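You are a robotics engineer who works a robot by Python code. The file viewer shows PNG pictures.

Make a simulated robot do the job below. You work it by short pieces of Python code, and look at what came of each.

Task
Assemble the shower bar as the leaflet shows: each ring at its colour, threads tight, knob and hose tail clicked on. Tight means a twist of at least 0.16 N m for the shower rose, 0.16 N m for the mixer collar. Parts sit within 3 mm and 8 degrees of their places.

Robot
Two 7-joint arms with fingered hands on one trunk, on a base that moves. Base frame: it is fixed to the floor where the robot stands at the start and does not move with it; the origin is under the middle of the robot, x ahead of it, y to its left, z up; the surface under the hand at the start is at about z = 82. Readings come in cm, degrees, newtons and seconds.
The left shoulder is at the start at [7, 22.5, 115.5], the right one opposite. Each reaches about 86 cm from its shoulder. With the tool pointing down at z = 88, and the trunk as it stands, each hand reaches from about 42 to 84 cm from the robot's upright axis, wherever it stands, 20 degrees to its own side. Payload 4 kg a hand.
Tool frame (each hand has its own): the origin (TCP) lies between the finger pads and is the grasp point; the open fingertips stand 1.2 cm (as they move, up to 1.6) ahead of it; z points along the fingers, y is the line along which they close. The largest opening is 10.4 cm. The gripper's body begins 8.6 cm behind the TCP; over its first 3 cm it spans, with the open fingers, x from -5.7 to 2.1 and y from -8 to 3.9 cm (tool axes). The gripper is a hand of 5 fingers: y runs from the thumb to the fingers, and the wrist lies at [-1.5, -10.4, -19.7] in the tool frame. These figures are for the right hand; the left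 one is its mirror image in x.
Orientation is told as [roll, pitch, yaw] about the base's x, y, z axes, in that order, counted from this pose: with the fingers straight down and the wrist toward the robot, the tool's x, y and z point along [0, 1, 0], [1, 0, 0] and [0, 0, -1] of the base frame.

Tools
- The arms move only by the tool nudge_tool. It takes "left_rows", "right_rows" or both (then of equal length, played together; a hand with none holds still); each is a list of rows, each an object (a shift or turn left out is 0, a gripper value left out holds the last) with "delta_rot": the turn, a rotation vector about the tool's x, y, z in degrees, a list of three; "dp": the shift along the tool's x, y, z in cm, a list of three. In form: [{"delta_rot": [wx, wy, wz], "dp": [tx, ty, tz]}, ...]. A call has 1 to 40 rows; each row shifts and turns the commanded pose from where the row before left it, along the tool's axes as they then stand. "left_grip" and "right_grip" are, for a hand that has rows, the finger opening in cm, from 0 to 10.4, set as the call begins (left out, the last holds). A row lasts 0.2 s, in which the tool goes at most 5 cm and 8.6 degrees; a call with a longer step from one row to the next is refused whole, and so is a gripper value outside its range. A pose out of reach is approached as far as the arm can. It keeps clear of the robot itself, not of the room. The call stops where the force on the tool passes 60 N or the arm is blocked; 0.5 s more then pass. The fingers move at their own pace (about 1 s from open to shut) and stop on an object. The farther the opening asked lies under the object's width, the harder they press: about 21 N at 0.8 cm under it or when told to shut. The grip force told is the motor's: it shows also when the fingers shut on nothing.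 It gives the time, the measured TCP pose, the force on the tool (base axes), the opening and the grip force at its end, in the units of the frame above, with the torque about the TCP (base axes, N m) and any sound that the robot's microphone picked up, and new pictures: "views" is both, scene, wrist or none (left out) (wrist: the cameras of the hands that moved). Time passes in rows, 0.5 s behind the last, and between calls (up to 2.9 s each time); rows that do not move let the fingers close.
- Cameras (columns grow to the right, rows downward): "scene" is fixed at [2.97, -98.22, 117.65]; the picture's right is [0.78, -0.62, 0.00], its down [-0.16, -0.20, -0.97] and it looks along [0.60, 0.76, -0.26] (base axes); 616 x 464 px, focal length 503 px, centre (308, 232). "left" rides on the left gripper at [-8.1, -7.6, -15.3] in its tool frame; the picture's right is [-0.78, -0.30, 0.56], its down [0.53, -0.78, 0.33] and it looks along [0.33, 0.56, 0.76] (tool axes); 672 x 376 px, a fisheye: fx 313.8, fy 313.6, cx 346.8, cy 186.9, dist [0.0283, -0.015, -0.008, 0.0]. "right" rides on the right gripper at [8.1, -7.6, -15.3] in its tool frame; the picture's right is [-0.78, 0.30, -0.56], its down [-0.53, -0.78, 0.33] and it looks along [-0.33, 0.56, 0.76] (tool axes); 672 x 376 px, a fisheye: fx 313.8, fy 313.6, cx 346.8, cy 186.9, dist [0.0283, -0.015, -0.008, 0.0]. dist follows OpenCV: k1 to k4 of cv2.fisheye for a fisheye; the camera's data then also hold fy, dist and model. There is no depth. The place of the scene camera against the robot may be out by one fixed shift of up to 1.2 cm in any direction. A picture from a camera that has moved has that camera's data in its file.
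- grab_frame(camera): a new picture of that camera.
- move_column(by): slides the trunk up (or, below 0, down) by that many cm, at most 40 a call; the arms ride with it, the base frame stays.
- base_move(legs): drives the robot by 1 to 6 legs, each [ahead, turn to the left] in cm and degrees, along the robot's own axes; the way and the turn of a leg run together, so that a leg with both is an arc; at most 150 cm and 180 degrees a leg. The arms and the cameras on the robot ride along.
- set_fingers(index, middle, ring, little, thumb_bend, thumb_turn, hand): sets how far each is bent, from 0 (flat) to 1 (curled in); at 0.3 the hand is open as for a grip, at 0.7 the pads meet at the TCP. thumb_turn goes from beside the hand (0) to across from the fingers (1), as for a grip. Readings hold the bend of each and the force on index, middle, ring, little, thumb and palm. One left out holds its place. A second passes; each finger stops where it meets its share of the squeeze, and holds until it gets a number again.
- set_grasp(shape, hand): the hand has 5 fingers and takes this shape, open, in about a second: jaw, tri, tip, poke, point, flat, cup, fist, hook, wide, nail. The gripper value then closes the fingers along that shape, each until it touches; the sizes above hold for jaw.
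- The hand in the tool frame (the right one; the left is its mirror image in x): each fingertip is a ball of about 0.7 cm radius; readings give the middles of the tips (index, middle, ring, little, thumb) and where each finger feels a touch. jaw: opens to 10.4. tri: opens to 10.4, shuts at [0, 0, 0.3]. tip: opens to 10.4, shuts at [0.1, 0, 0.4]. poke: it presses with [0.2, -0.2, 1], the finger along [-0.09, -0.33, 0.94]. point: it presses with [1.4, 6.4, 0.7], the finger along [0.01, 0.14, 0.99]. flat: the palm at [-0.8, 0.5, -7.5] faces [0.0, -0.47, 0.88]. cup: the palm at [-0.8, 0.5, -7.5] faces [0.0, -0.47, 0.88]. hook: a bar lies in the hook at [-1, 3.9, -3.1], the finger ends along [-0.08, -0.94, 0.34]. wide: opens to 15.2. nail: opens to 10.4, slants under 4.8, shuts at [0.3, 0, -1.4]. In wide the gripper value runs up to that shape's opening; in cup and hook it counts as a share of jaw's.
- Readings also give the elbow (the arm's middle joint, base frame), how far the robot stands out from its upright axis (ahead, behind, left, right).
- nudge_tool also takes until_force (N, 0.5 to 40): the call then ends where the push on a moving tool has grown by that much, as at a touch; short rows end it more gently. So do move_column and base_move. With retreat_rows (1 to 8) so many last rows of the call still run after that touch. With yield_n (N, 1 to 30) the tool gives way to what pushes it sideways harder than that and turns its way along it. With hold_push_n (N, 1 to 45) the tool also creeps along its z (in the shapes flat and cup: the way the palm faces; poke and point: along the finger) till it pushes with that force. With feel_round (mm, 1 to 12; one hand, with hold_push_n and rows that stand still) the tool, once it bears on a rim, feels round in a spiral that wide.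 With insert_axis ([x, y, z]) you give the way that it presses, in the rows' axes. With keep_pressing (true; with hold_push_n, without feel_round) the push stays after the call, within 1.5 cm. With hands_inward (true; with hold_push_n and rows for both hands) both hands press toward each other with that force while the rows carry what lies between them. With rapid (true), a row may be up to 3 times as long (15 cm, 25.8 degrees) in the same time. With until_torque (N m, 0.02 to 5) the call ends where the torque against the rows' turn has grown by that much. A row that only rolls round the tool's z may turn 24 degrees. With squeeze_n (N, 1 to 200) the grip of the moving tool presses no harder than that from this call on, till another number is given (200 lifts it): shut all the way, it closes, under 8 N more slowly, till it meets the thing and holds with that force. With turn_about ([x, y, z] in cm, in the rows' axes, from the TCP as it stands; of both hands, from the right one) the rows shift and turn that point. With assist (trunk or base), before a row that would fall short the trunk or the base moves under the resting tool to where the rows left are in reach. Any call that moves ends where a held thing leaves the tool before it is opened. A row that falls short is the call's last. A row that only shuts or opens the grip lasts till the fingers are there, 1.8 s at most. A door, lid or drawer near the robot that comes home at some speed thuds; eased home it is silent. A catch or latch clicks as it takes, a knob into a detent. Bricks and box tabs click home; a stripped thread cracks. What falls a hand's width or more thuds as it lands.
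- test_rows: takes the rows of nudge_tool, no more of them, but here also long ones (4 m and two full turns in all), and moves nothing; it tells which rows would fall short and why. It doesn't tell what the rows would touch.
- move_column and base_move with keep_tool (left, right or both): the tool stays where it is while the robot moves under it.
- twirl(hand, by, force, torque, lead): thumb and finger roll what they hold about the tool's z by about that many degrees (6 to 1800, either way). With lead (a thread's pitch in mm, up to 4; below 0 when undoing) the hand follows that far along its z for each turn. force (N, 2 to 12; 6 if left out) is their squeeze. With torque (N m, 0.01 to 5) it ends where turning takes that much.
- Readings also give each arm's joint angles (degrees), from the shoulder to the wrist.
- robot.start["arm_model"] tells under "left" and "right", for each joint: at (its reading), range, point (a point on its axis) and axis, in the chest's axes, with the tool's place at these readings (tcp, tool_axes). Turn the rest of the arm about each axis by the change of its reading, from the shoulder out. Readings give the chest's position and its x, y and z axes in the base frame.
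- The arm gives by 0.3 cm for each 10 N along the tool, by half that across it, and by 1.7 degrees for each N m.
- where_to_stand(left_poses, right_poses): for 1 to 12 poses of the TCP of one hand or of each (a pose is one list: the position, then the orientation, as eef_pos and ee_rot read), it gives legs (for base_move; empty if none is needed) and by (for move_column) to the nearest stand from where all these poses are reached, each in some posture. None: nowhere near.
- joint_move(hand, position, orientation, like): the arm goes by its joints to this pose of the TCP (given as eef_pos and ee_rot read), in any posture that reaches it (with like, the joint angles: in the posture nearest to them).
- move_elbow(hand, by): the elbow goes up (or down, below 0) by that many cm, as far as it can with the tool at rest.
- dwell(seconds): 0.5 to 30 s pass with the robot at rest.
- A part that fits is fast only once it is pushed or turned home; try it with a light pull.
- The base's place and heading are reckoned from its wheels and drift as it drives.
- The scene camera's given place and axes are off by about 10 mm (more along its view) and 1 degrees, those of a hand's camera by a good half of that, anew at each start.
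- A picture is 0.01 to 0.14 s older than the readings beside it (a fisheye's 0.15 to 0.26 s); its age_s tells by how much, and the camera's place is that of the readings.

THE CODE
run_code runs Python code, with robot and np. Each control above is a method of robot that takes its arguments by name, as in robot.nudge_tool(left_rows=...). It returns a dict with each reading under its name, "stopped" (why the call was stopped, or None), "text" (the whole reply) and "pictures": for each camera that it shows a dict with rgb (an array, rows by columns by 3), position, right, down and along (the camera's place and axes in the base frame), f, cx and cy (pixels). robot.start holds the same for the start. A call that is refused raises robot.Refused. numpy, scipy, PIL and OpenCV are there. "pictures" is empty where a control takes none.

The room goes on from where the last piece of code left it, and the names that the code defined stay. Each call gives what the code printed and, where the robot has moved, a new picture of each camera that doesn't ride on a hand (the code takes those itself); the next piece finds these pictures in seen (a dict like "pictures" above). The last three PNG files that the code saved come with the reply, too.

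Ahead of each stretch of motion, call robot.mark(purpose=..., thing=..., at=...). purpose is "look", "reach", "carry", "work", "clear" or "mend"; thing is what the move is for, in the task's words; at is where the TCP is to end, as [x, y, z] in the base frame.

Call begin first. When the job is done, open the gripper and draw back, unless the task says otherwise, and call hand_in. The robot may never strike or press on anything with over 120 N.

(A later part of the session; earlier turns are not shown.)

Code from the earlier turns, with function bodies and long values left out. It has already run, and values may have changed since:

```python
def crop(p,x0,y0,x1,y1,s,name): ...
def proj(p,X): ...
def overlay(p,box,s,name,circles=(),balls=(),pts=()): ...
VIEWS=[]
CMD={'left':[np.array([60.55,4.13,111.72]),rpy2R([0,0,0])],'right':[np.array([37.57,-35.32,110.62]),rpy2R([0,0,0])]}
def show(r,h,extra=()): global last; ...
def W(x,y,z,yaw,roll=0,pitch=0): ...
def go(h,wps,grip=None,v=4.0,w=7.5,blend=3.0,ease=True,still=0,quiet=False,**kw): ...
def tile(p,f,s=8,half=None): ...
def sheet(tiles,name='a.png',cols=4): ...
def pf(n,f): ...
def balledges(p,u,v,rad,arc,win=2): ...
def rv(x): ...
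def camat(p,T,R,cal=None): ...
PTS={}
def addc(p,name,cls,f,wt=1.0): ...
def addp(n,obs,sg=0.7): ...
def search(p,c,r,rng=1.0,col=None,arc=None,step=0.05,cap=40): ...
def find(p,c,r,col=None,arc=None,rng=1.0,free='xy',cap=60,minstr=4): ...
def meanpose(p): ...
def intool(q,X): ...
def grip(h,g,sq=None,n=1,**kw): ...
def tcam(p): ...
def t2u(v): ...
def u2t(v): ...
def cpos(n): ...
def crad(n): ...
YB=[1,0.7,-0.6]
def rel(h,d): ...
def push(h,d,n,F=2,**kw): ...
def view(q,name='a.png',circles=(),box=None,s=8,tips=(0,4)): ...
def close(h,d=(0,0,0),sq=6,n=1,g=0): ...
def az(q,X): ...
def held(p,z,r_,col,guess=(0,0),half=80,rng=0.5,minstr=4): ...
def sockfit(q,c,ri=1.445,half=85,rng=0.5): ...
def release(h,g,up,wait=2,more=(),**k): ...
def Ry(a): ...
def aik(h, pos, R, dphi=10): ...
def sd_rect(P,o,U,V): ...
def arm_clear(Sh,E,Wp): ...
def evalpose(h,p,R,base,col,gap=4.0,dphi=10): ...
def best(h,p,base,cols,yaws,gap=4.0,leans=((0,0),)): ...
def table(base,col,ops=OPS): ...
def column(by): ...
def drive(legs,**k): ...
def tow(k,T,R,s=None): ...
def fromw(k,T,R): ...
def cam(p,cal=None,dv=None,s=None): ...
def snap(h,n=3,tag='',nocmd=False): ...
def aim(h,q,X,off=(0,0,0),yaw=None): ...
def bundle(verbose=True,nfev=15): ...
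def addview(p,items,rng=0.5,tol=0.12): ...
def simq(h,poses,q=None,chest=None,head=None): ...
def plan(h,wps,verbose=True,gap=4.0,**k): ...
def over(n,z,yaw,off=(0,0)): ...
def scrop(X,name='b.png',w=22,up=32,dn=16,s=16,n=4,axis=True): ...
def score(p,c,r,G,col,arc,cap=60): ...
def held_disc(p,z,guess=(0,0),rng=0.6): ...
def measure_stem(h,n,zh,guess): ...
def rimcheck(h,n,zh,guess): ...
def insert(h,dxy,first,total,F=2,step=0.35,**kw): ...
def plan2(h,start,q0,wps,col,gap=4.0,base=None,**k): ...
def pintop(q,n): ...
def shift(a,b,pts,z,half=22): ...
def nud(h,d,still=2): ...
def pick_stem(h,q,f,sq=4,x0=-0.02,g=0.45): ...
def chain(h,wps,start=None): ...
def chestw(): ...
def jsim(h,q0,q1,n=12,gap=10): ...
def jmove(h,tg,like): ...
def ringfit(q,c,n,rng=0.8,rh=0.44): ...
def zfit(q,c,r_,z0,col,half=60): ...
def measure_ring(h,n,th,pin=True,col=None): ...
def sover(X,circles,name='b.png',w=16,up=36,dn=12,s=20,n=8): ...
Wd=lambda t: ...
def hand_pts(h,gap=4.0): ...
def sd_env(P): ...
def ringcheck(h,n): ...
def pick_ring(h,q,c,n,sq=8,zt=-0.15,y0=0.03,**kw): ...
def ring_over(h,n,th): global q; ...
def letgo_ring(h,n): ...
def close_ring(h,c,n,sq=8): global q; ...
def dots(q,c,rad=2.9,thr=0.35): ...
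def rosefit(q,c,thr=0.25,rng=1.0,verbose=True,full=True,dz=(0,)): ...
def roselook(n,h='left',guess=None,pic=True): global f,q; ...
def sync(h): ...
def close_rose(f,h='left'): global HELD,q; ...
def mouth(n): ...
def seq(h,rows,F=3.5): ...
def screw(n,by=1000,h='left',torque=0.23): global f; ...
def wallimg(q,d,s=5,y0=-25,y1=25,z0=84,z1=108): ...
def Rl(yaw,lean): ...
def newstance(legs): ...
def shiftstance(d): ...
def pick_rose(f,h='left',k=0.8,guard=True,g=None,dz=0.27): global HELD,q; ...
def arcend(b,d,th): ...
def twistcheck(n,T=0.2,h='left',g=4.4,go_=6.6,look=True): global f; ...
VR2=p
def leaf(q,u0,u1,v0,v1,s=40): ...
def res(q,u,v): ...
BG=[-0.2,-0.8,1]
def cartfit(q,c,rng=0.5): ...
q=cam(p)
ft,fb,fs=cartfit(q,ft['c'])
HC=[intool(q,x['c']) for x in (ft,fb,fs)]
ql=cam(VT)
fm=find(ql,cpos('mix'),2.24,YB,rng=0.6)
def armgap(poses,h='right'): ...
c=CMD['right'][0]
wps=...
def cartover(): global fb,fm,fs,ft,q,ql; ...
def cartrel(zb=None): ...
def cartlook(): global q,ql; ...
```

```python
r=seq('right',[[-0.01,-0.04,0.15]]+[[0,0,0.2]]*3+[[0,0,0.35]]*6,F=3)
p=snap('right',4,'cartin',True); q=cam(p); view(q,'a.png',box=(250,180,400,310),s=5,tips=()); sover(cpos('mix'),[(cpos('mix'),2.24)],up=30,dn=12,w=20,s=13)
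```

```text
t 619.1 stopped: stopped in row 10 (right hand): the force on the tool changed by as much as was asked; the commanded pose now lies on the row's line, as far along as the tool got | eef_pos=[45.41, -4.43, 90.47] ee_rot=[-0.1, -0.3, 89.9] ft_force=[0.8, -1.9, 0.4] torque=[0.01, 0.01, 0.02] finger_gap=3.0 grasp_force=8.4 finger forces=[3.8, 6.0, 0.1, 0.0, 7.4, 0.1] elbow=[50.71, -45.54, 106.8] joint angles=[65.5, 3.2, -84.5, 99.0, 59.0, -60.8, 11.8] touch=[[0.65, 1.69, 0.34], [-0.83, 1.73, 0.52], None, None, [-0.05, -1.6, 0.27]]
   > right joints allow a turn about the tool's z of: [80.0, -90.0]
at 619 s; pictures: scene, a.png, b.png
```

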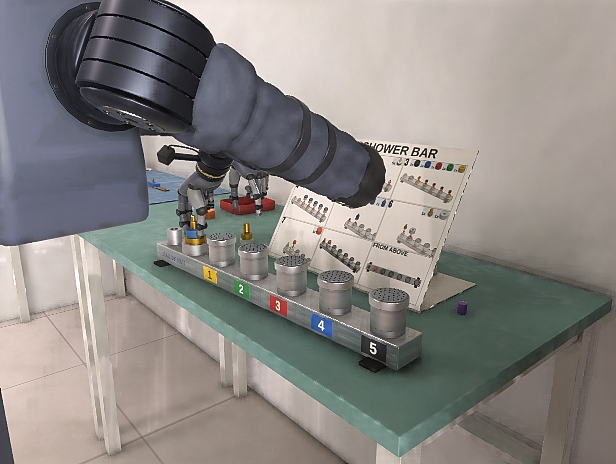

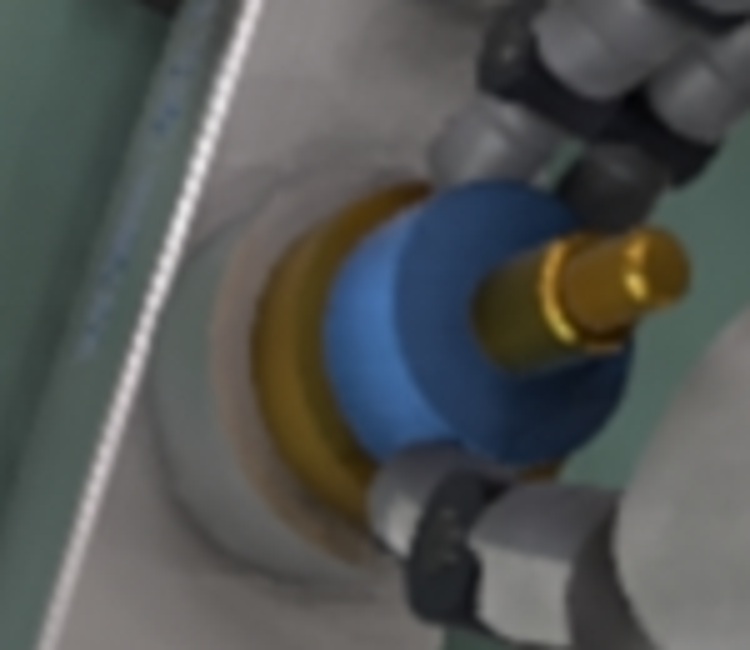

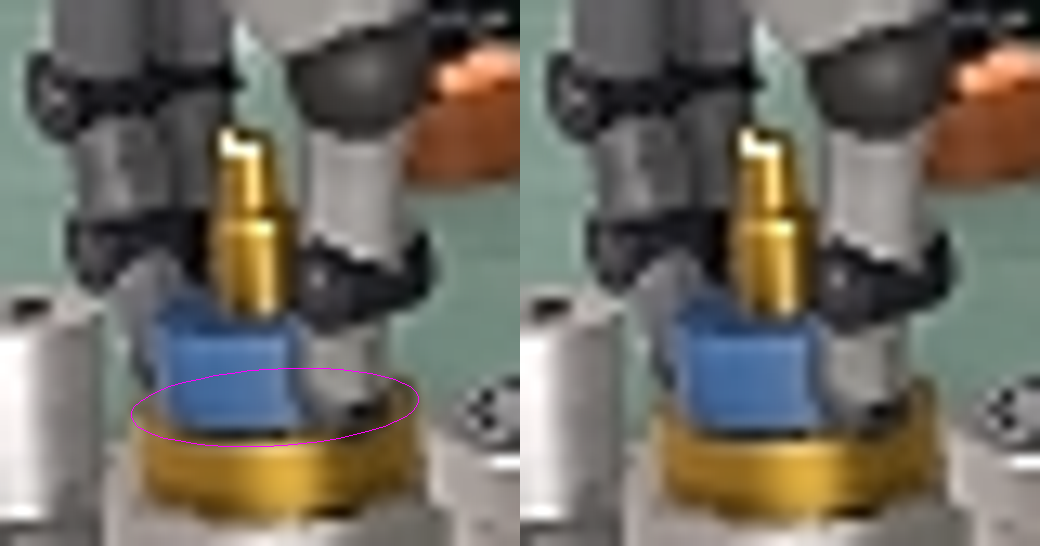

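```python
robot.mark(purpose='clear',thing='mixer cartridge',at=[45.5,-4.8,96])
r=robot.nudge_tool(right_rows=[{'dp':[0,0,0]}]*3,right_grip=4.8); show(r,'right')
p=snap('right',5,'cartopen',True); q=cam(p)
c=cpos('mix'); a=az(q,c)
zs=[]
fm=find(q,c,2.24,None,arc=(a-40,a+40),rng=0.1)
for z in np.arange(89.3,90.8,0.1):
    sc_=score(q,np.r_[q['T'][:2]+q['R'][:2]@[0.0,0.05,0],z],1.73,np.zeros((1,3)),BG,(a+80,a+280)); zs.append((round(z,1),round(float(sc_[0]),1)))
print(zs)
view(q,'a.png',box=(250,180,400,310),s=5,tips=()); sover(cpos('mix'),[(cpos('mix'),2.24),(np.r_[c[:2],89.84],1.73),(np.r_[c[:2],92.59],0.46)],up=30,dn=12,w=20,s=13)
```

```text
t 620.7 stopped: None | eef_pos=[45.42, -4.42, 90.45] ee_rot=[-0.1, -0.2, 89.8] ft_force=[-0.1, 0.3, 1.1] torque=[-0.04, 0.0, 0.0] finger_gap=4.88 grasp_force=0.0 finger forces=[0.0, 0.1, 0.1, 0.1, 0.0, 0.0] elbow=[50.72, -45.64, 107.15] joint angles=[65.5, 3.2, -84.5, 99.0, 59.0, -60.8, 11.8]
   > right joints allow a turn about the tool's z of: [80.0, -90.0]
[(np.float64(89.3), 5.3), (np.float64(89.4), 5.4), (np.float64(89.5), 5.4), (np.float64(89.6), 5.8), (np.float64(89.7), 6.2), (np.float64(89.8), 6.7), (np.float64(89.9), 7.5), (np.float64(90.0), 8.0), (np.float64(90.1), 8.5), (np.float64(90.2), 8.6), (np.float64(90.3), 7.8), (np.float64(90.4), 5.8), (np.float64(90.5), 3.1), (np.float64(90.6), 0.8), (np.float64(90.7), -0.5)]
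at 621 s; pictures: scene, a.png, b.png
```

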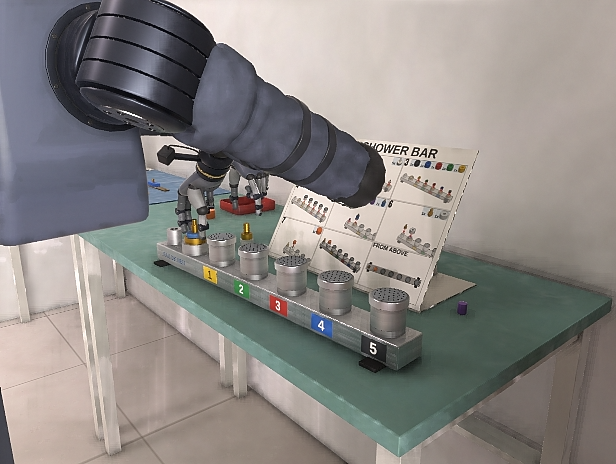

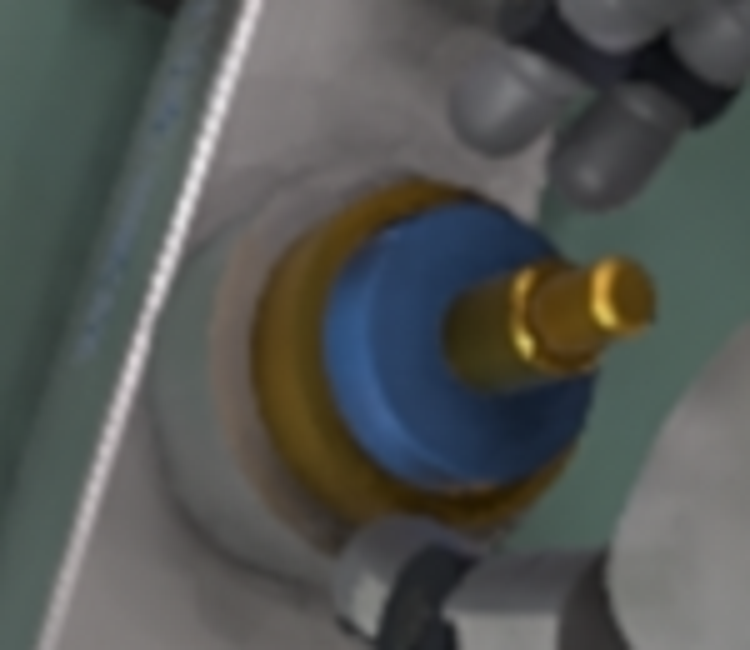

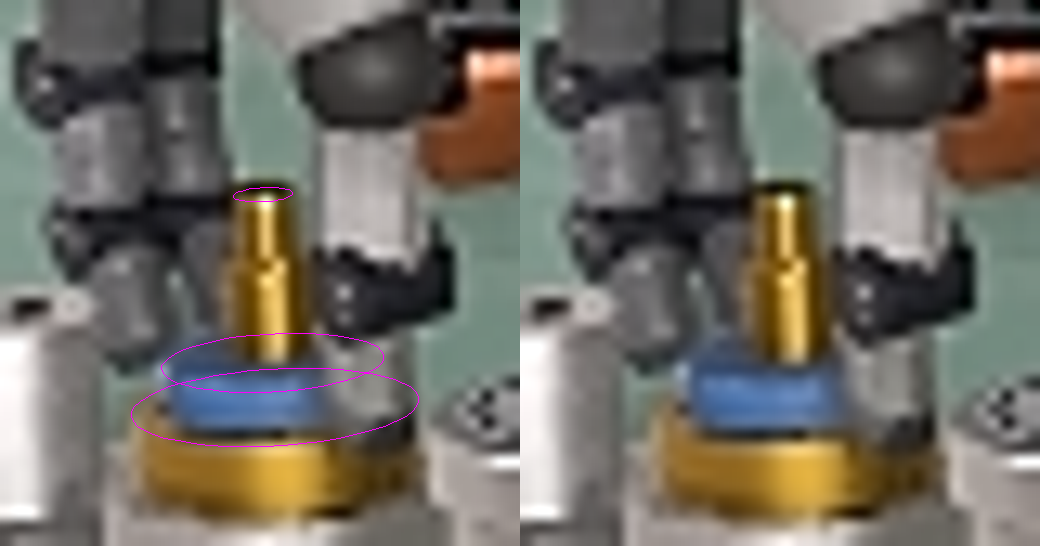

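```python
c=CMD['right'][0]; R=CMD['right'][1]
wps=[(c+[0,0,5],R),W(50,-20,95.5,85),W(55,-44,95,65),W(65,-55,92,40),over('purple',89,25),over('purple',86.8,25)]
plan('right',wps+[over('purple',83.7,25)],gap=4)
robot.mark(purpose='reach',thing='purple insert',at=[71.5,-52.1,83.7])
r=go('right',wps,still=1)
r=robot.nudge_tool(right_rows=[{'dp':[0,0,0.4]},{'dp':[0,0,0.3]},{'dp':[0,0,0]},{'dp':[0,0,0]}],right_grip=2.9); show(r,'right'); CMD['right'][0][2]-=0.7
PU=[0.5,-1,1]
def purfit(q,c,rng=0.5,h=1.8):
    a=az(q,c); ft=find(q,c,0.77,PU,arc=(a+75,a+285),rng=rng,minstr=1.5); fb=find(q,np.array(c)-[0,0,h],0.77,PU,arc=(a-70,a+70),rng=rng,minstr=1.5)
    print('top',intool(q,ft['c']).round(2),ft['n'],'bottom',intool(q,fb['c']).round(2),fb['n']); return ft,fb
p=snap('right',6,'purh',True); q=cam(p); ft,fb=purfit(q,cpos('purple'),0.7)
view(q,'a.png',circles=[(ft['c'],0.77),(fb['c'],0.77)],box=(280,200,380,290),s=9,tips=(0,1,4))
```

```text
rows 20 err 0.00 arm clear 9.3@19 hand 1.7@18 pt5 margin j4 15 end q [ 54.  62. -73.  96.  58. -42.  23.] elbow [ 39. -76. 111.] | every row is in reach
t 624.9 stopped: None | eef_pos=[71.3, -51.91, 86.98] ee_rot=[0.1, 0.0, 24.9] ft_force=[-0.1, -0.2, -0.2] torque=[-0.02, 0.04, -0.03] finger_gap=4.89 grasp_force=0.0 finger forces=[0.0, 0.0, 0.0, 0.0, 0.0, 0.0] elbow=[38.35, -76.44, 112.1] joint angles=[57.0, 63.9, -71.5, 99.1, 60.6, -46.0, 22.9]
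   > right joints allow a turn about the tool's z of: [160.0, -170.0]
t 626.2 stopped: None | eef_pos=[71.34, -52.07, 86.3] ee_rot=[-0.1, 0.0, 25.0] ft_force=[-0.1, -0.1, 0.4] torque=[-0.02, -0.03, -0.03] finger_gap=3.03 grasp_force=0.0 finger forces=[0.1, 0.0, 0.1, 0.0, 0.0, 0.0] elbow=[38.37, -76.18, 111.95] joint angles=[56.3, 63.5, -71.7, 98.4, 60.0, -45.1, 22.9]
   > right joints allow a turn about the tool's z of: [160.0, -170.0]
top [-0.03  0.09  2.49] 35 bottom [-0.03  0.12  4.29] 23
at 626 s; pictures: scene, a.png
```

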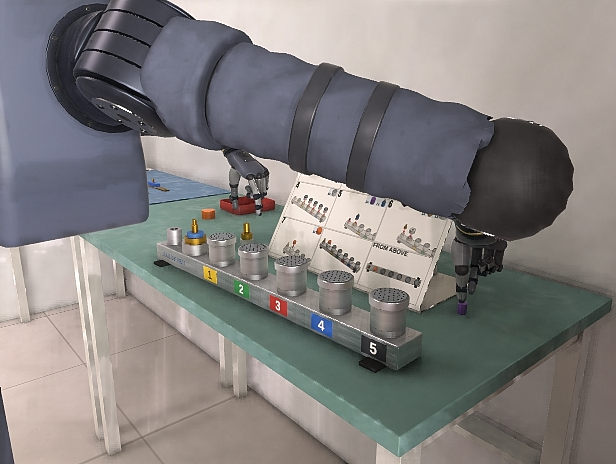

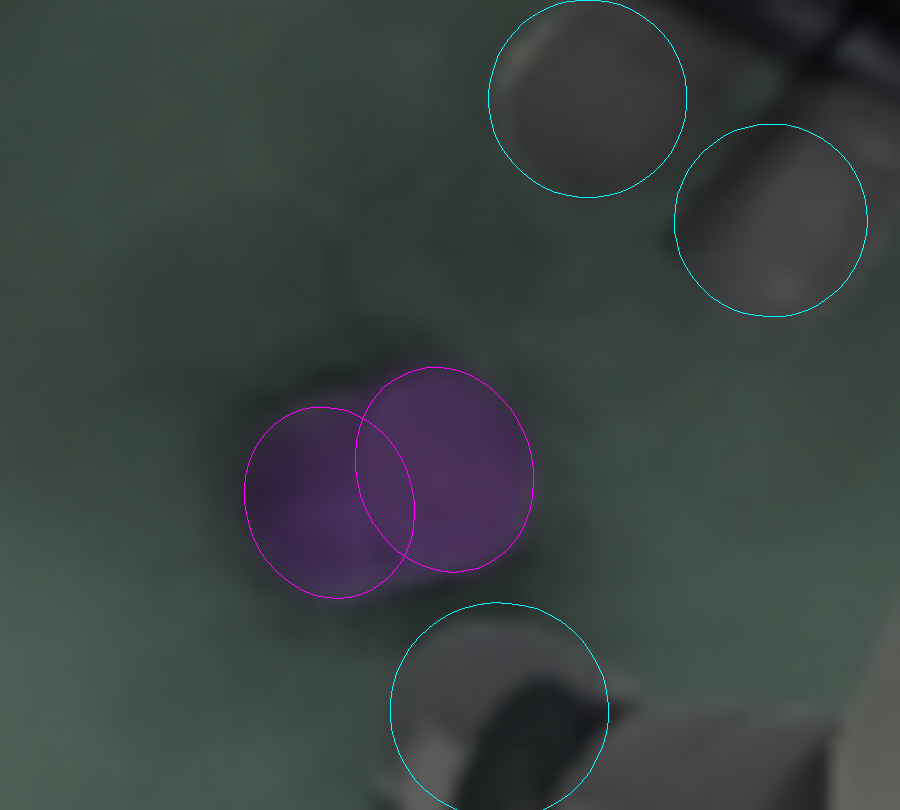

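```python
r=go('right',[rel('right',[-0.02,0,2.55])],v=1.0,still=2)
p=snap('right',6,'purpre',True); q=cam(p); ft,fb=purfit(q,ft['c'],0.5); t=intool(q,ft['c'])
view(q,'a.png',circles=[(ft['c'],0.77),(fb['c'],0.77)],box=(290,200,390,290),s=7,tips=(0,1,4))
sover(cpos('purple'),[(cpos('purple'),0.77)],up=16,dn=16,w=18,s=12)
```

```text
t 627.5 stopped: None | eef_pos=[71.37, -51.97, 83.62] ee_rot=[-0.1, 0.0, 25.0] ft_force=[0.6, -0.2, 0.1] torque=[0.03, -0.01, 0.02] finger_gap=3.02 grasp_force=0.0 finger forces=[0.0, 0.0, 0.0, 0.0, 0.0, 0.0] elbow=[38.59, -75.98, 110.95] joint angles=[53.9, 62.2, -72.2, 96.2, 58.2, -42.2, 23.0]
   > right joints allow a turn about the tool's z of: [170.0, -160.0]
top [ 0.06  0.07 -0.07] 35 bottom [0.05 0.09 1.73] 23
at 628 s; pictures: scene, a.png, b.png
```

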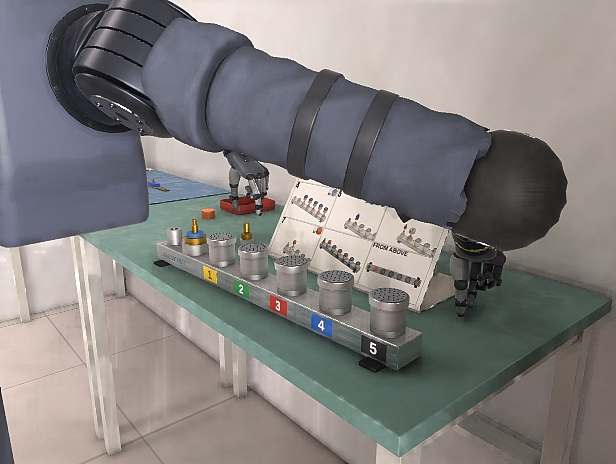

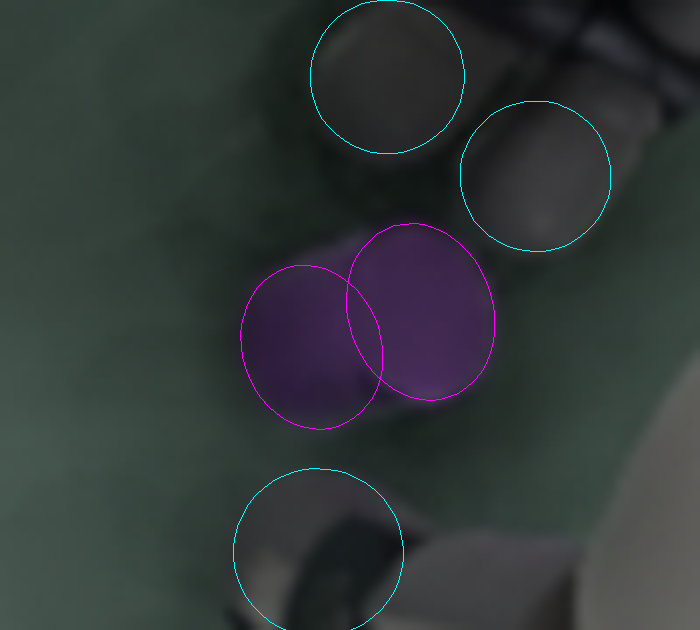

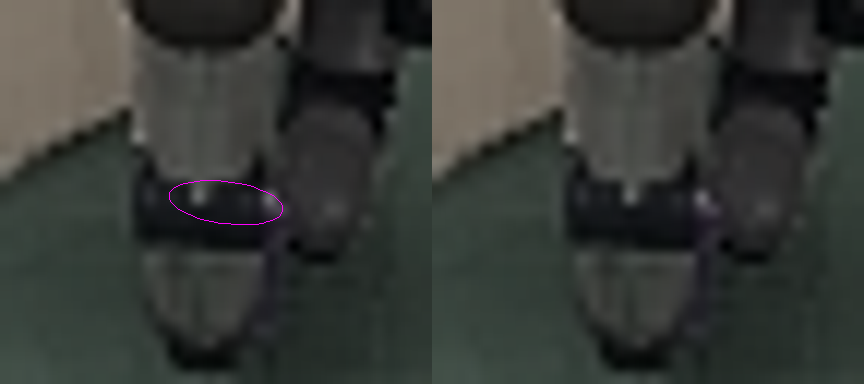

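```python
r=robot.nudge_tool(right_rows=[{'dp':[0,0,0]}]*6,right_grip=0.4,squeeze_n=6); show(r,'right',['fingertips','touch'])
p=snap('right',6,'purgrip',True); q=cam(p); ft,fb=purfit(q,ft['c'],0.4); HP=[intool(q,ft['c']),intool(q,fb['c'])]
view(q,'a.png',circles=[(ft['c'],0.77),(fb['c'],0.77)],box=(290,200,390,290),s=7,tips=(0,1,4))
c=CMD['right'][0]
wps=[(c+[-0.5,-1,6],CMD['right'][1]),W(64,-55,95,45),W(55,-44,96,68),W(51,-18,96,85),W(48,-3,96,90),over('inletT',95,90,HP[1][:2]),over('inletT',91.4,90,HP[1][:2])]
poses,rows=plan('right',wps,gap=1.5); print(armgap(poses))
```

```text
t 629.9 stopped: None | eef_pos=[71.37, -51.98, 83.64] ee_rot=[-0.1, 0.0, 25.0] ft_force=[-0.1, -1.6, 0.4] torque=[0.0, 0.01, 0.02] finger_gap=0.92 grasp_force=6.2 finger forces=[3.4, 2.1, 0.0, 0.0, 4.9, 0.0] elbow=[38.59, -75.98, 110.95] joint angles=[53.9, 62.2, -72.2, 96.2, 58.2, -42.3, 23.0] fingertips=[[0.84, 1.14, 0.54], [-0.94, 0.97, 0.26], [-2.45, -0.58, -6.47], [-3.62, -0.51, -6.86], [-0.05, -1.18, 0.27]] touch=[[0.61, 0.76, 0.41], [-0.54, 0.6, 0.33], None, None, [0.14, -0.56, 0.32]]
   > right joints allow a turn about the tool's z of: [170.0, -160.0]
top [ 0.08  0.13 -0.05] 34 bottom [0.05 0.16 1.75] 18
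rows 22 err 0.00 arm clear 11.3@0 hand 2.0@0 pt5 margin j2 11 end q [ 68. -11. -85.  83.  61. -60.  11.] elbow [ 49. -38. 109.] | every row is in reach
6.2
at 630 s; pictures: scene, a.png
```

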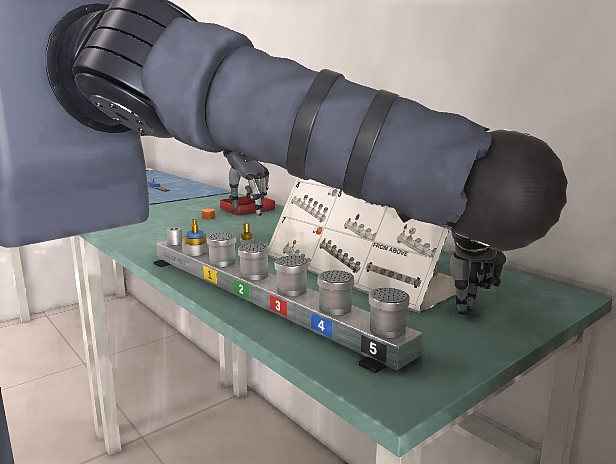

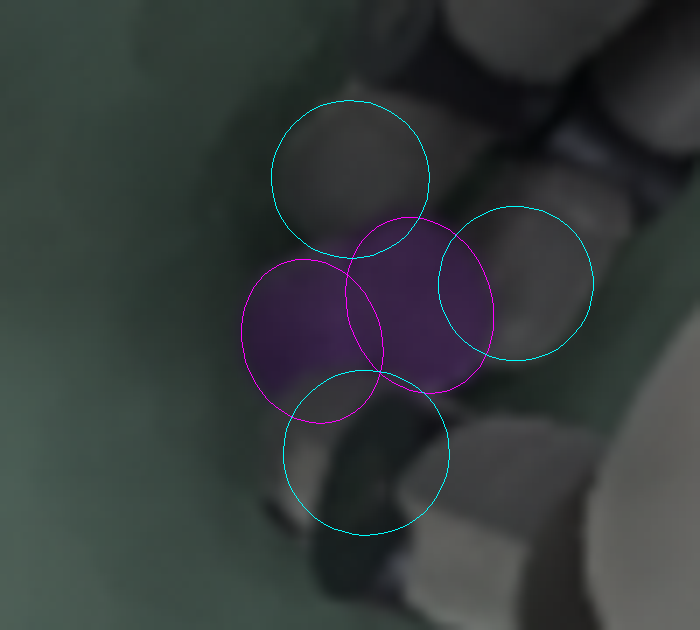

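```python
robot.mark(purpose='carry',thing='purple insert',at=[44.5,3.7,90.2])
r=go('right',wps,still=3)
def purlook():
    global q,ql
    p=snap('right',6,'purover',True); q=cam(p); pl=snap('left',6,'puroverL',True); ql=cam(pl); tl=[]; out=[]
    ft,fb=purfit(q,Wd(HP[0]),0.3); tl+=[tile(q,ft,half=32),tile(q,fb,half=32)]
    for qq in (q,ql):
        c=cpos('inletT'); a=az(qq,c)
        try:
            s=find(qq,c,0.85,[-1,-1,-1],arc=(a-80,a+80),rng=0.5,minstr=2); so=find(qq,s['c'],1.59,None,arc=(a-90,a+90),rng=0.15,minstr=1.5)
            print(qq['hand'],'hole',intool(q,s['c']).round(2),s['n'],'outer',intool(q,so['c']).round(2),so['n']); tl+=[tile(qq,s,half=32),tile(qq,so,half=32)]
            b=fb if qq is q else find(qq,fb['c'],0.77,PU,arc=(a-70,a+70),rng=0.5,minstr=1.5)
            if qq is ql: tl.append(tile(qq,b,half=32))
            print('   bottom',intool(q,b['c']).round(2),b['n'],'move',(q['R'].T@(s['c']-b['c'])).round(2))
        except Exception as e: print('fail',e)
    sheet(tl); sover(cpos('inletT'),[(cpos('inletT'),1.59),(cpos('inletT'),0.85),(fb['c'],0.77)],up=22,dn=8,w=15,s=17)
purlook()
```

```text
t 635.0 stopped: None | eef_pos=[44.55, 3.93, 91.57] ee_rot=[0.3, -0.2, 89.7] ft_force=[-0.3, 0.1, -0.2] torque=[0.02, 0.03, 0.02] finger_gap=0.89 grasp_force=5.9 finger forces=[3.5, 1.6, 0.0, 0.0, 4.5, 0.1] elbow=[50.05, -37.47, 111.27] joint angles=[72.9, -11.2, -89.9, 82.6, 64.9, -54.9, 13.7]
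   > right joints allow a turn about the tool's z of: [50.0, -40.0]
top [ 0.06  0.07 -0.05] 28 bottom [0.07 0.14 1.75] 19
right hole [-0.24  0.25  2.73] 20 outer [-0.09  0.44  2.73] 14
   bottom [0.07 0.14 1.75] 19 move [-0.31  0.11  0.97]
left hole [-0.17  0.18  2.73] 18 outer [-0.17  0.18  2.73] 21
   bottom [ 0.44 -0.01  1.75] 10 move [-0.61  0.19  0.97]
at 635 s; pictures: scene, a.png, b.png
```

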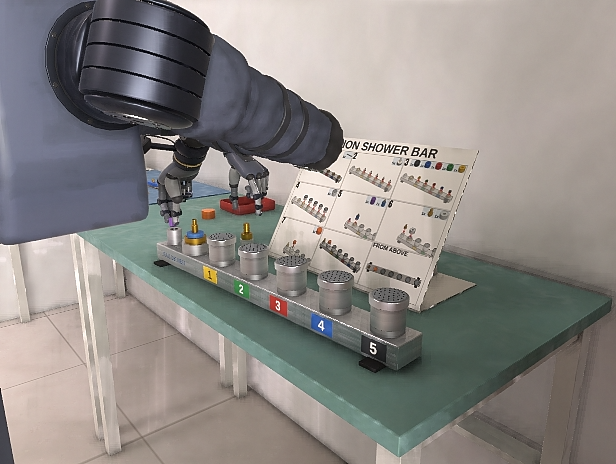

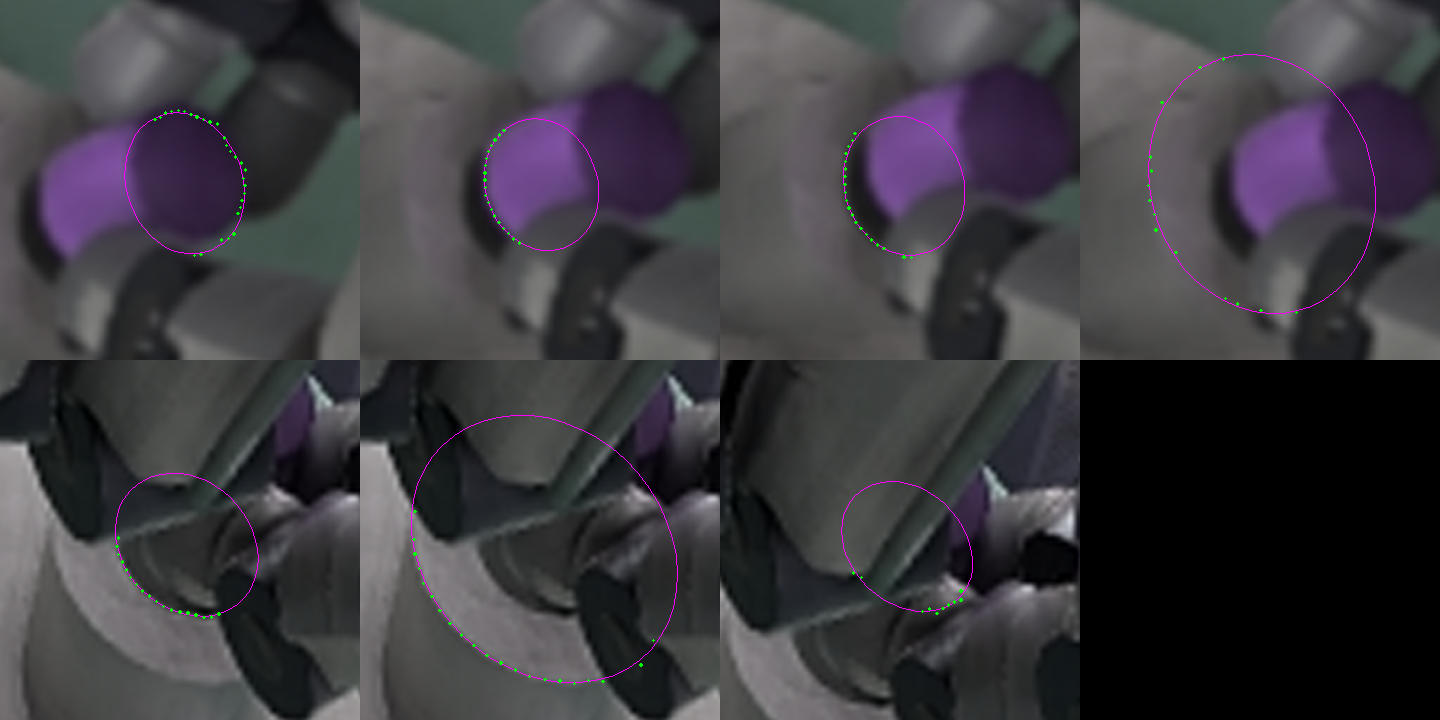

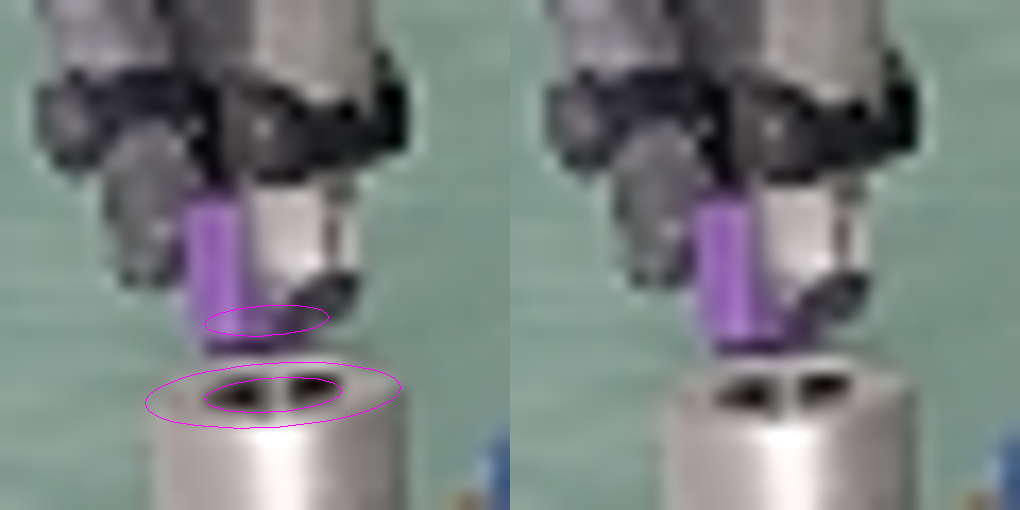

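```python
nud('right',[-0.2,0.03,0.45],still=2)
purlook()
```

```text
nudged [-0.2   0.03  0.45] None
top [ 0.08  0.08 -0.05] 30 bottom [0.06 0.14 1.75] 19
right hole [0.07 0.14 2.09] 24 outer [0.07 0.12 2.09] 19
   bottom [0.06 0.14 1.75] 19 move [0.01 0.01 0.34]
left hole [-0.24  0.59  2.09] 18 outer [-0.12  0.72  2.09] 9
   bottom [ 0.46 -0.03  1.75] 8 move [-0.69  0.62  0.34]
at 636 s; pictures: scene, a.png, b.png
```

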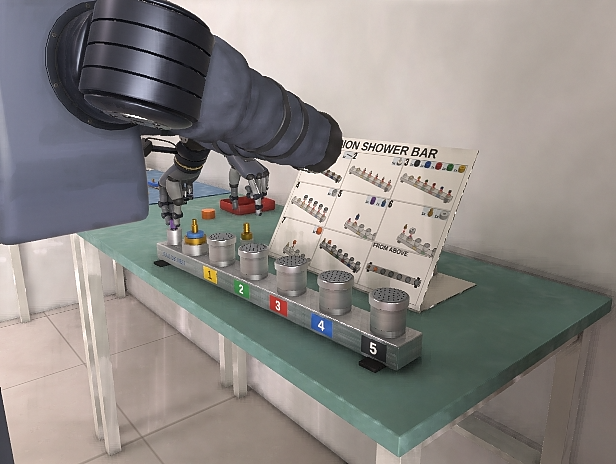

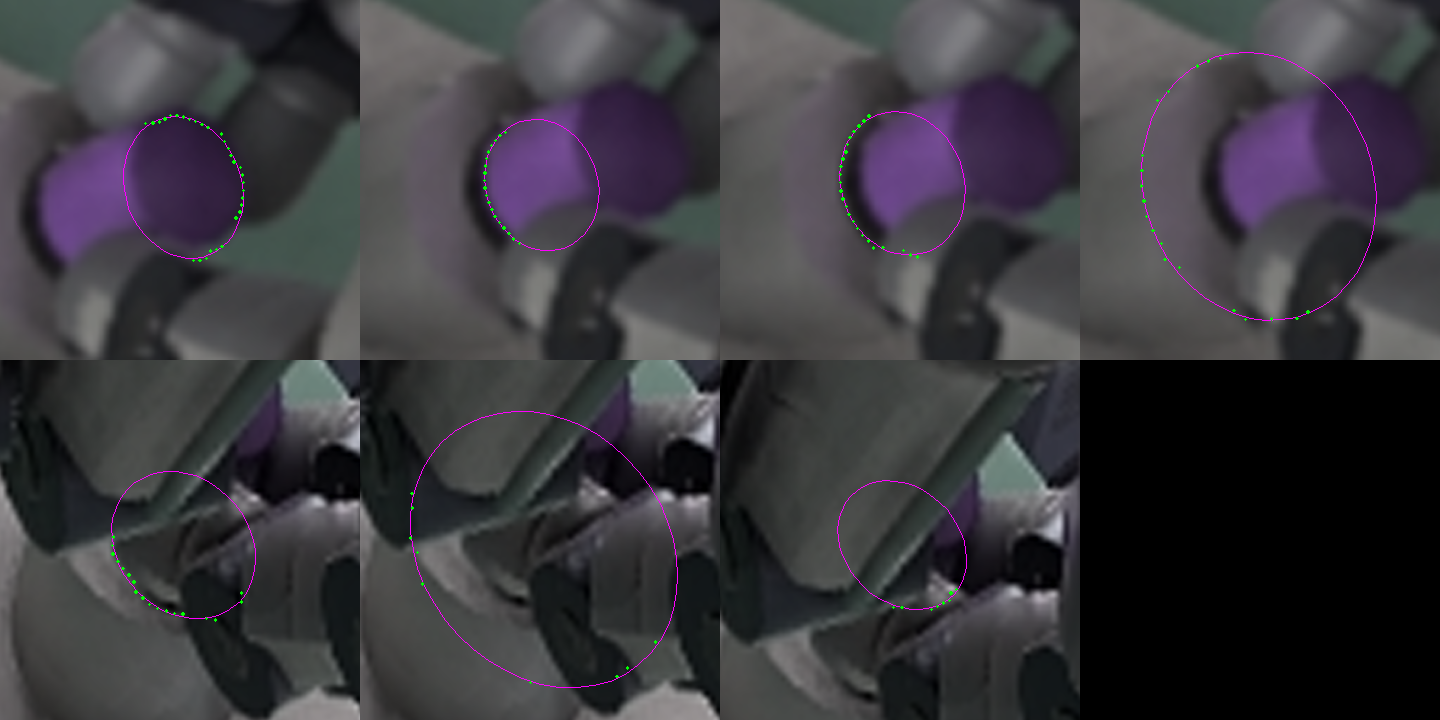

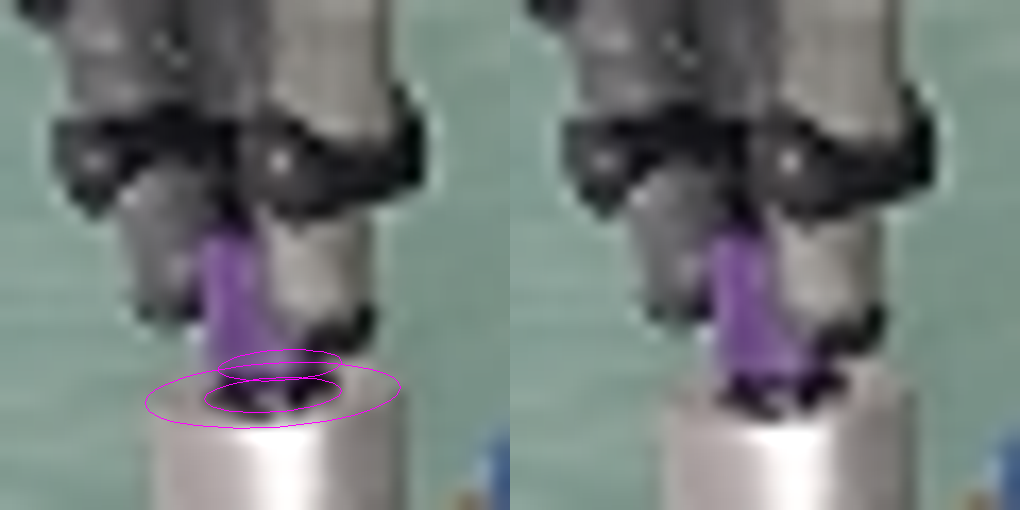

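```python
r=seq('right',[[-0.02,0,0.15]]+[[0,0,0.15]]*4+[[0,0,0.1]],F=2)
purlook()
```

```text
t 637.6 stopped: stopped in row 6 (right hand): the force on the tool changed by as much as was asked; the commanded pose now lies on the row's line, as far along as the tool got | eef_pos=[44.76, 3.84, 90.42] ee_rot=[0.3, -0.2, 89.7] ft_force=[0.2, -0.9, 0.4] torque=[0.03, 0.02, 0.0] finger_gap=0.88 grasp_force=5.7 finger forces=[4.4, 1.5, 0.1, 0.0, 4.8, 0.1] elbow=[49.92, -37.21, 110.36] joint angles=[71.6, -11.2, -90.6, 81.6, 64.3, -53.9, 12.9] touch=[[0.56, 0.9, 0.51], [-0.51, 0.62, 0.26], None, None, [0.13, -0.56, 0.28]]
   > right joints allow a turn about the tool's z of: [50.0, -40.0]
top [ 0.06  0.05 -0.05] 27 bottom [-0.2   0.27  1.75] 16
right hole [-0.03  0.04  1.51] 10 outer [0.12 0.09 1.51] 11
   bottom [-0.2   0.27  1.75] 16 move [ 0.17 -0.23 -0.24]
left hole [-0.4   0.13  1.51] 14 outer [-0.46  0.01  1.51] 14
   bottom [-0.24  0.38  1.75] 12 move [-0.16 -0.25 -0.24]
at 638 s; pictures: scene, a.png, b.png
```

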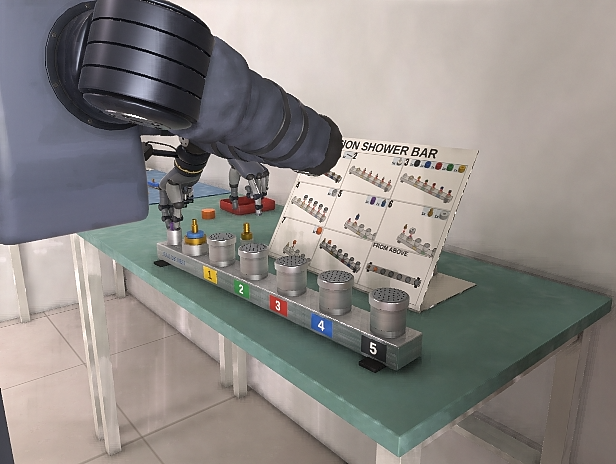

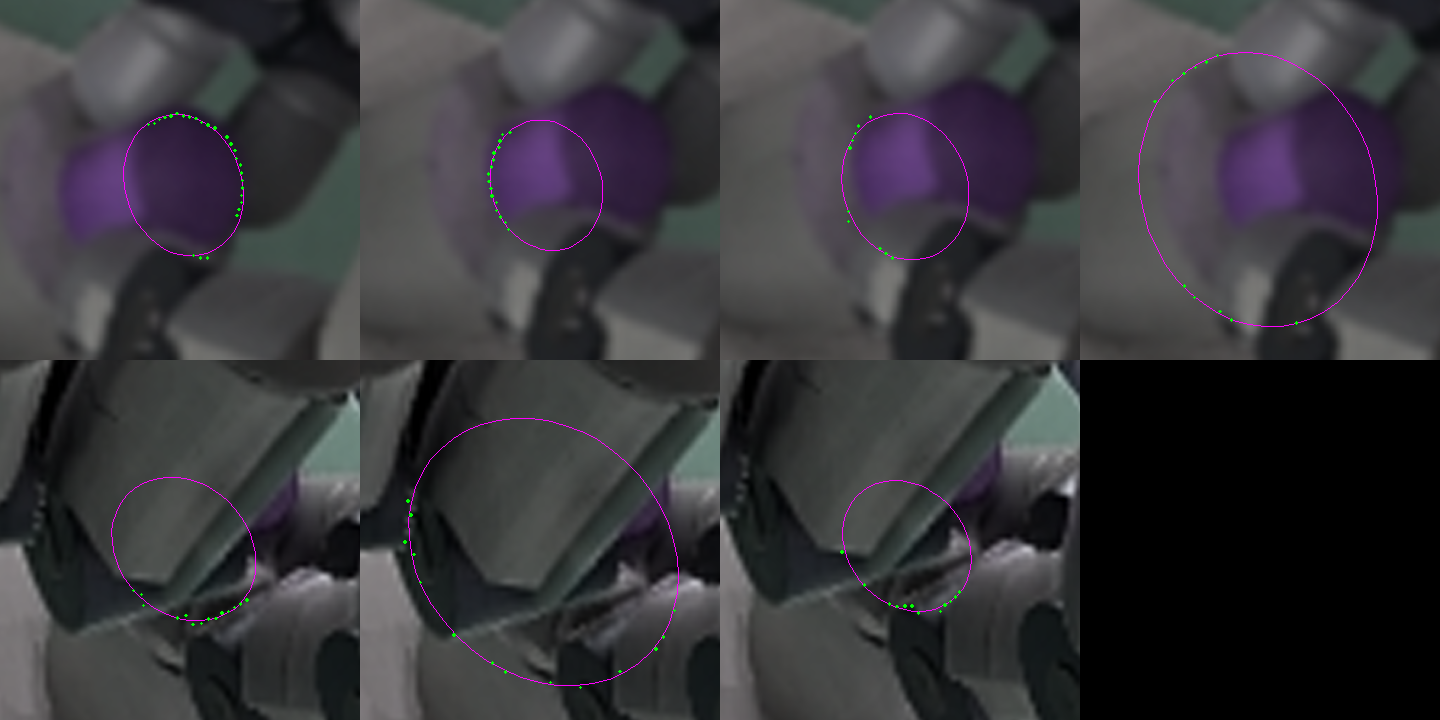

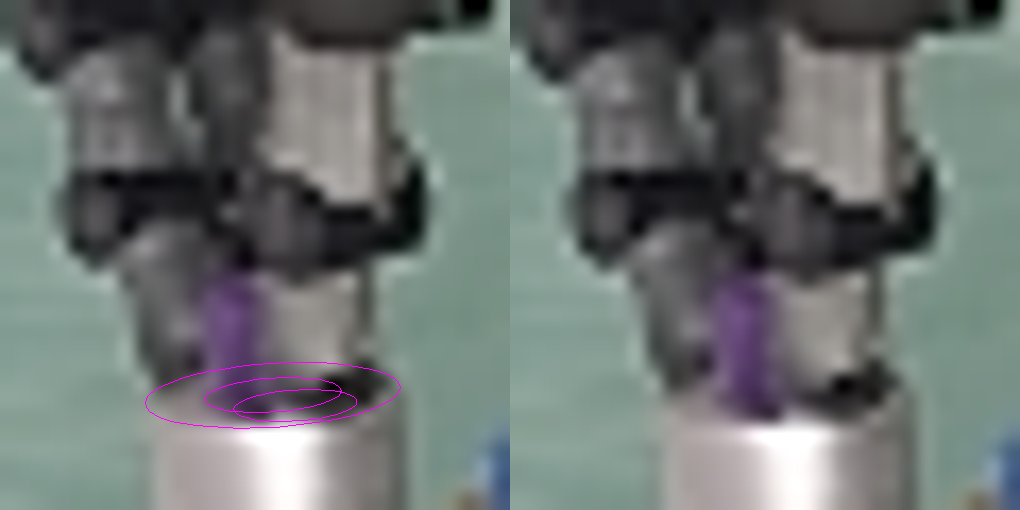

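```python
robot.mark(purpose='clear',thing='purple insert',at=[44.5,3.7,95])
r=robot.nudge_tool(right_rows=[{'dp':[0,0,0]}]*3,right_grip=2.8); show(r,'right')
p=snap('right',6,'puropen',True); q=cam(p); view(q,'a.png',box=(280,195,390,295),s=7,tips=())
sover(cpos('inletT'),[(cpos('inletT'),0.85)],up=22,dn=8,w=15,s=17)
```

```text
t 639.4 stopped: None | eef_pos=[44.77, 3.86, 90.4] ee_rot=[0.3, -0.2, 89.7] ft_force=[0.1, -0.4, 0.5] torque=[0.01, 0.0, -0.03] finger_gap=2.82 grasp_force=0.1 finger forces=[0.1, 0.1, 0.0, 0.0, 0.0, 0.1] elbow=[49.92, -37.21, 110.36] joint angles=[71.6, -11.2, -90.7, 81.6, 64.2, -53.8, 12.9]
   > right joints allow a turn about the tool's z of: [50.0, -40.0]
at 639 s; pictures: scene, a.png, b.png
```

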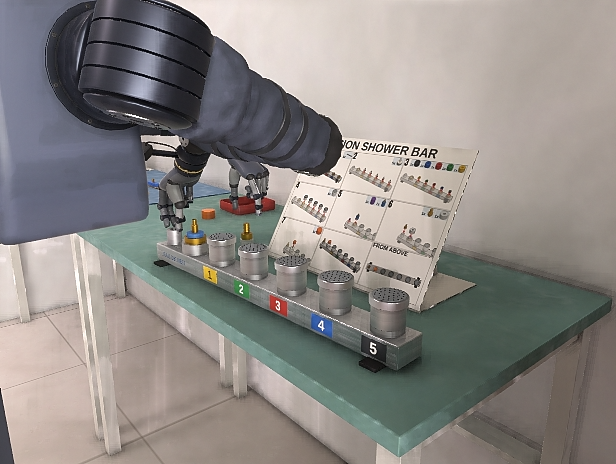

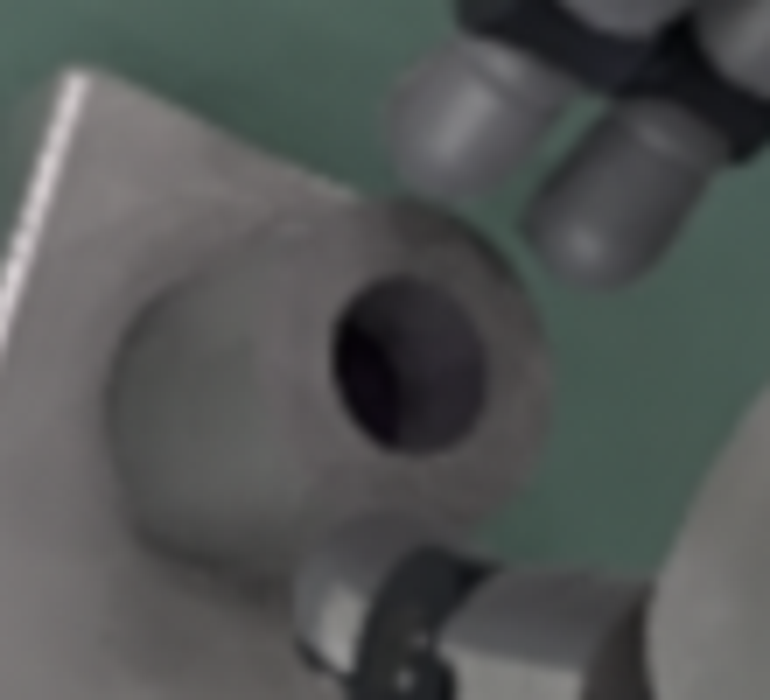

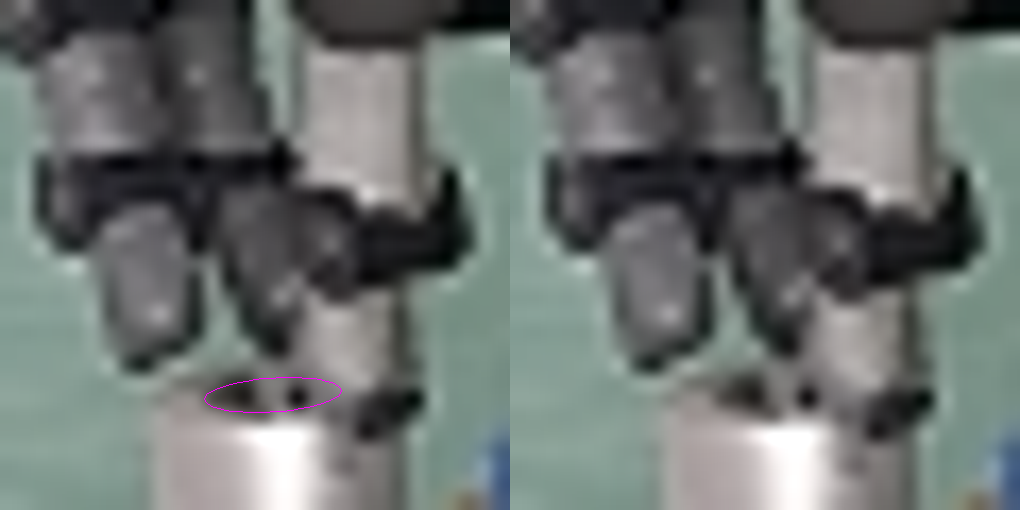

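```python
c=CMD['right'][0]; R=CMD['right'][1]
wps=[(c+[0,0,5.5],R),W(49,-8,97,88),W(55,-40,98,68),W(62,-62,99,50)]
poses,rows=plan('right',wps,gap=3); print(armgap(poses))
robot.mark(purpose='clear',thing='purple insert',at=[62,-62,99])
r=go('right',wps)
p=snap('left',8,'tailh2',True); q=cam(p); c=PTS['tail']; a=az(q,c)
ft=find(q,c,0.62,[1,0.3,-0.3],rng=0.6,free='r'); print('barb top',ft['c'],ft['r'],intool(q,ft['c']))
x=ft['c'][:2]
ims=[]
for v,w in ((p,34),(VR2,26),(VIEWS[86],26)):
    q_=cam(v); f0=find(q_,ft['c'],ft['r'],[1,0.3,-0.3],rng=0.5); x_=f0['c'][:2]; uv=proj(q_,np.r_[x_,84.5]).astype(int)
    ims.append(overlay(q_,(uv[0]-w,uv[1]-w,uv[0]+w,uv[1]+w),260/w,None,circles=[(np.r_[x_,87.08],ft['r']),(np.r_[x_,84.75],1.3),(np.r_[x_,84.75],0.7),(np.r_[x_,83.45],1.3),(np.r_[x_,83.45],1.5),(np.r_[x_,81.95],1.5)]).resize((520,520)))
sheet(ims,'a.png')
uv=proj(q,cpos('inletT')).astype(int); crop(q,uv[0]-110,max(0,uv[1]-125),min(672,uv[0]+40),uv[1]+45,5,'b.png')
```

```text
rows 20 err 0.00 arm clear 17.0@0 hand 11.6@15 pt11 margin j2 12 end q [ 72.  89. -76. 107. 107. -54. -31.] elbow [ 28. -82. 120.] | every row is in reach
5.4
t 643.8 stopped: None | eef_pos=[61.88, -62.27, 99.04] ee_rot=[0.1, 0.3, 49.7] ft_force=[-0.4, 0.0, -1.2] torque=[0.01, 0.0, -0.02] finger_gap=2.82 grasp_force=0.0 finger forces=[0.0, 0.0, 0.0, 0.0, 0.0, 0.0] elbow=[27.4, -82.27, 120.31] joint angles=[70.0, 89.3, -72.9, 106.3, 107.5, -54.8, -31.7]
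   > right joints allow a turn about the tool's z of: [180.0, -160.0]
barb top [63.62  4.76 87.08] 0.6915881786163688 [ 0.09 -0.36  3.92]
at 644 s; pictures: scene, a.png, b.png
```

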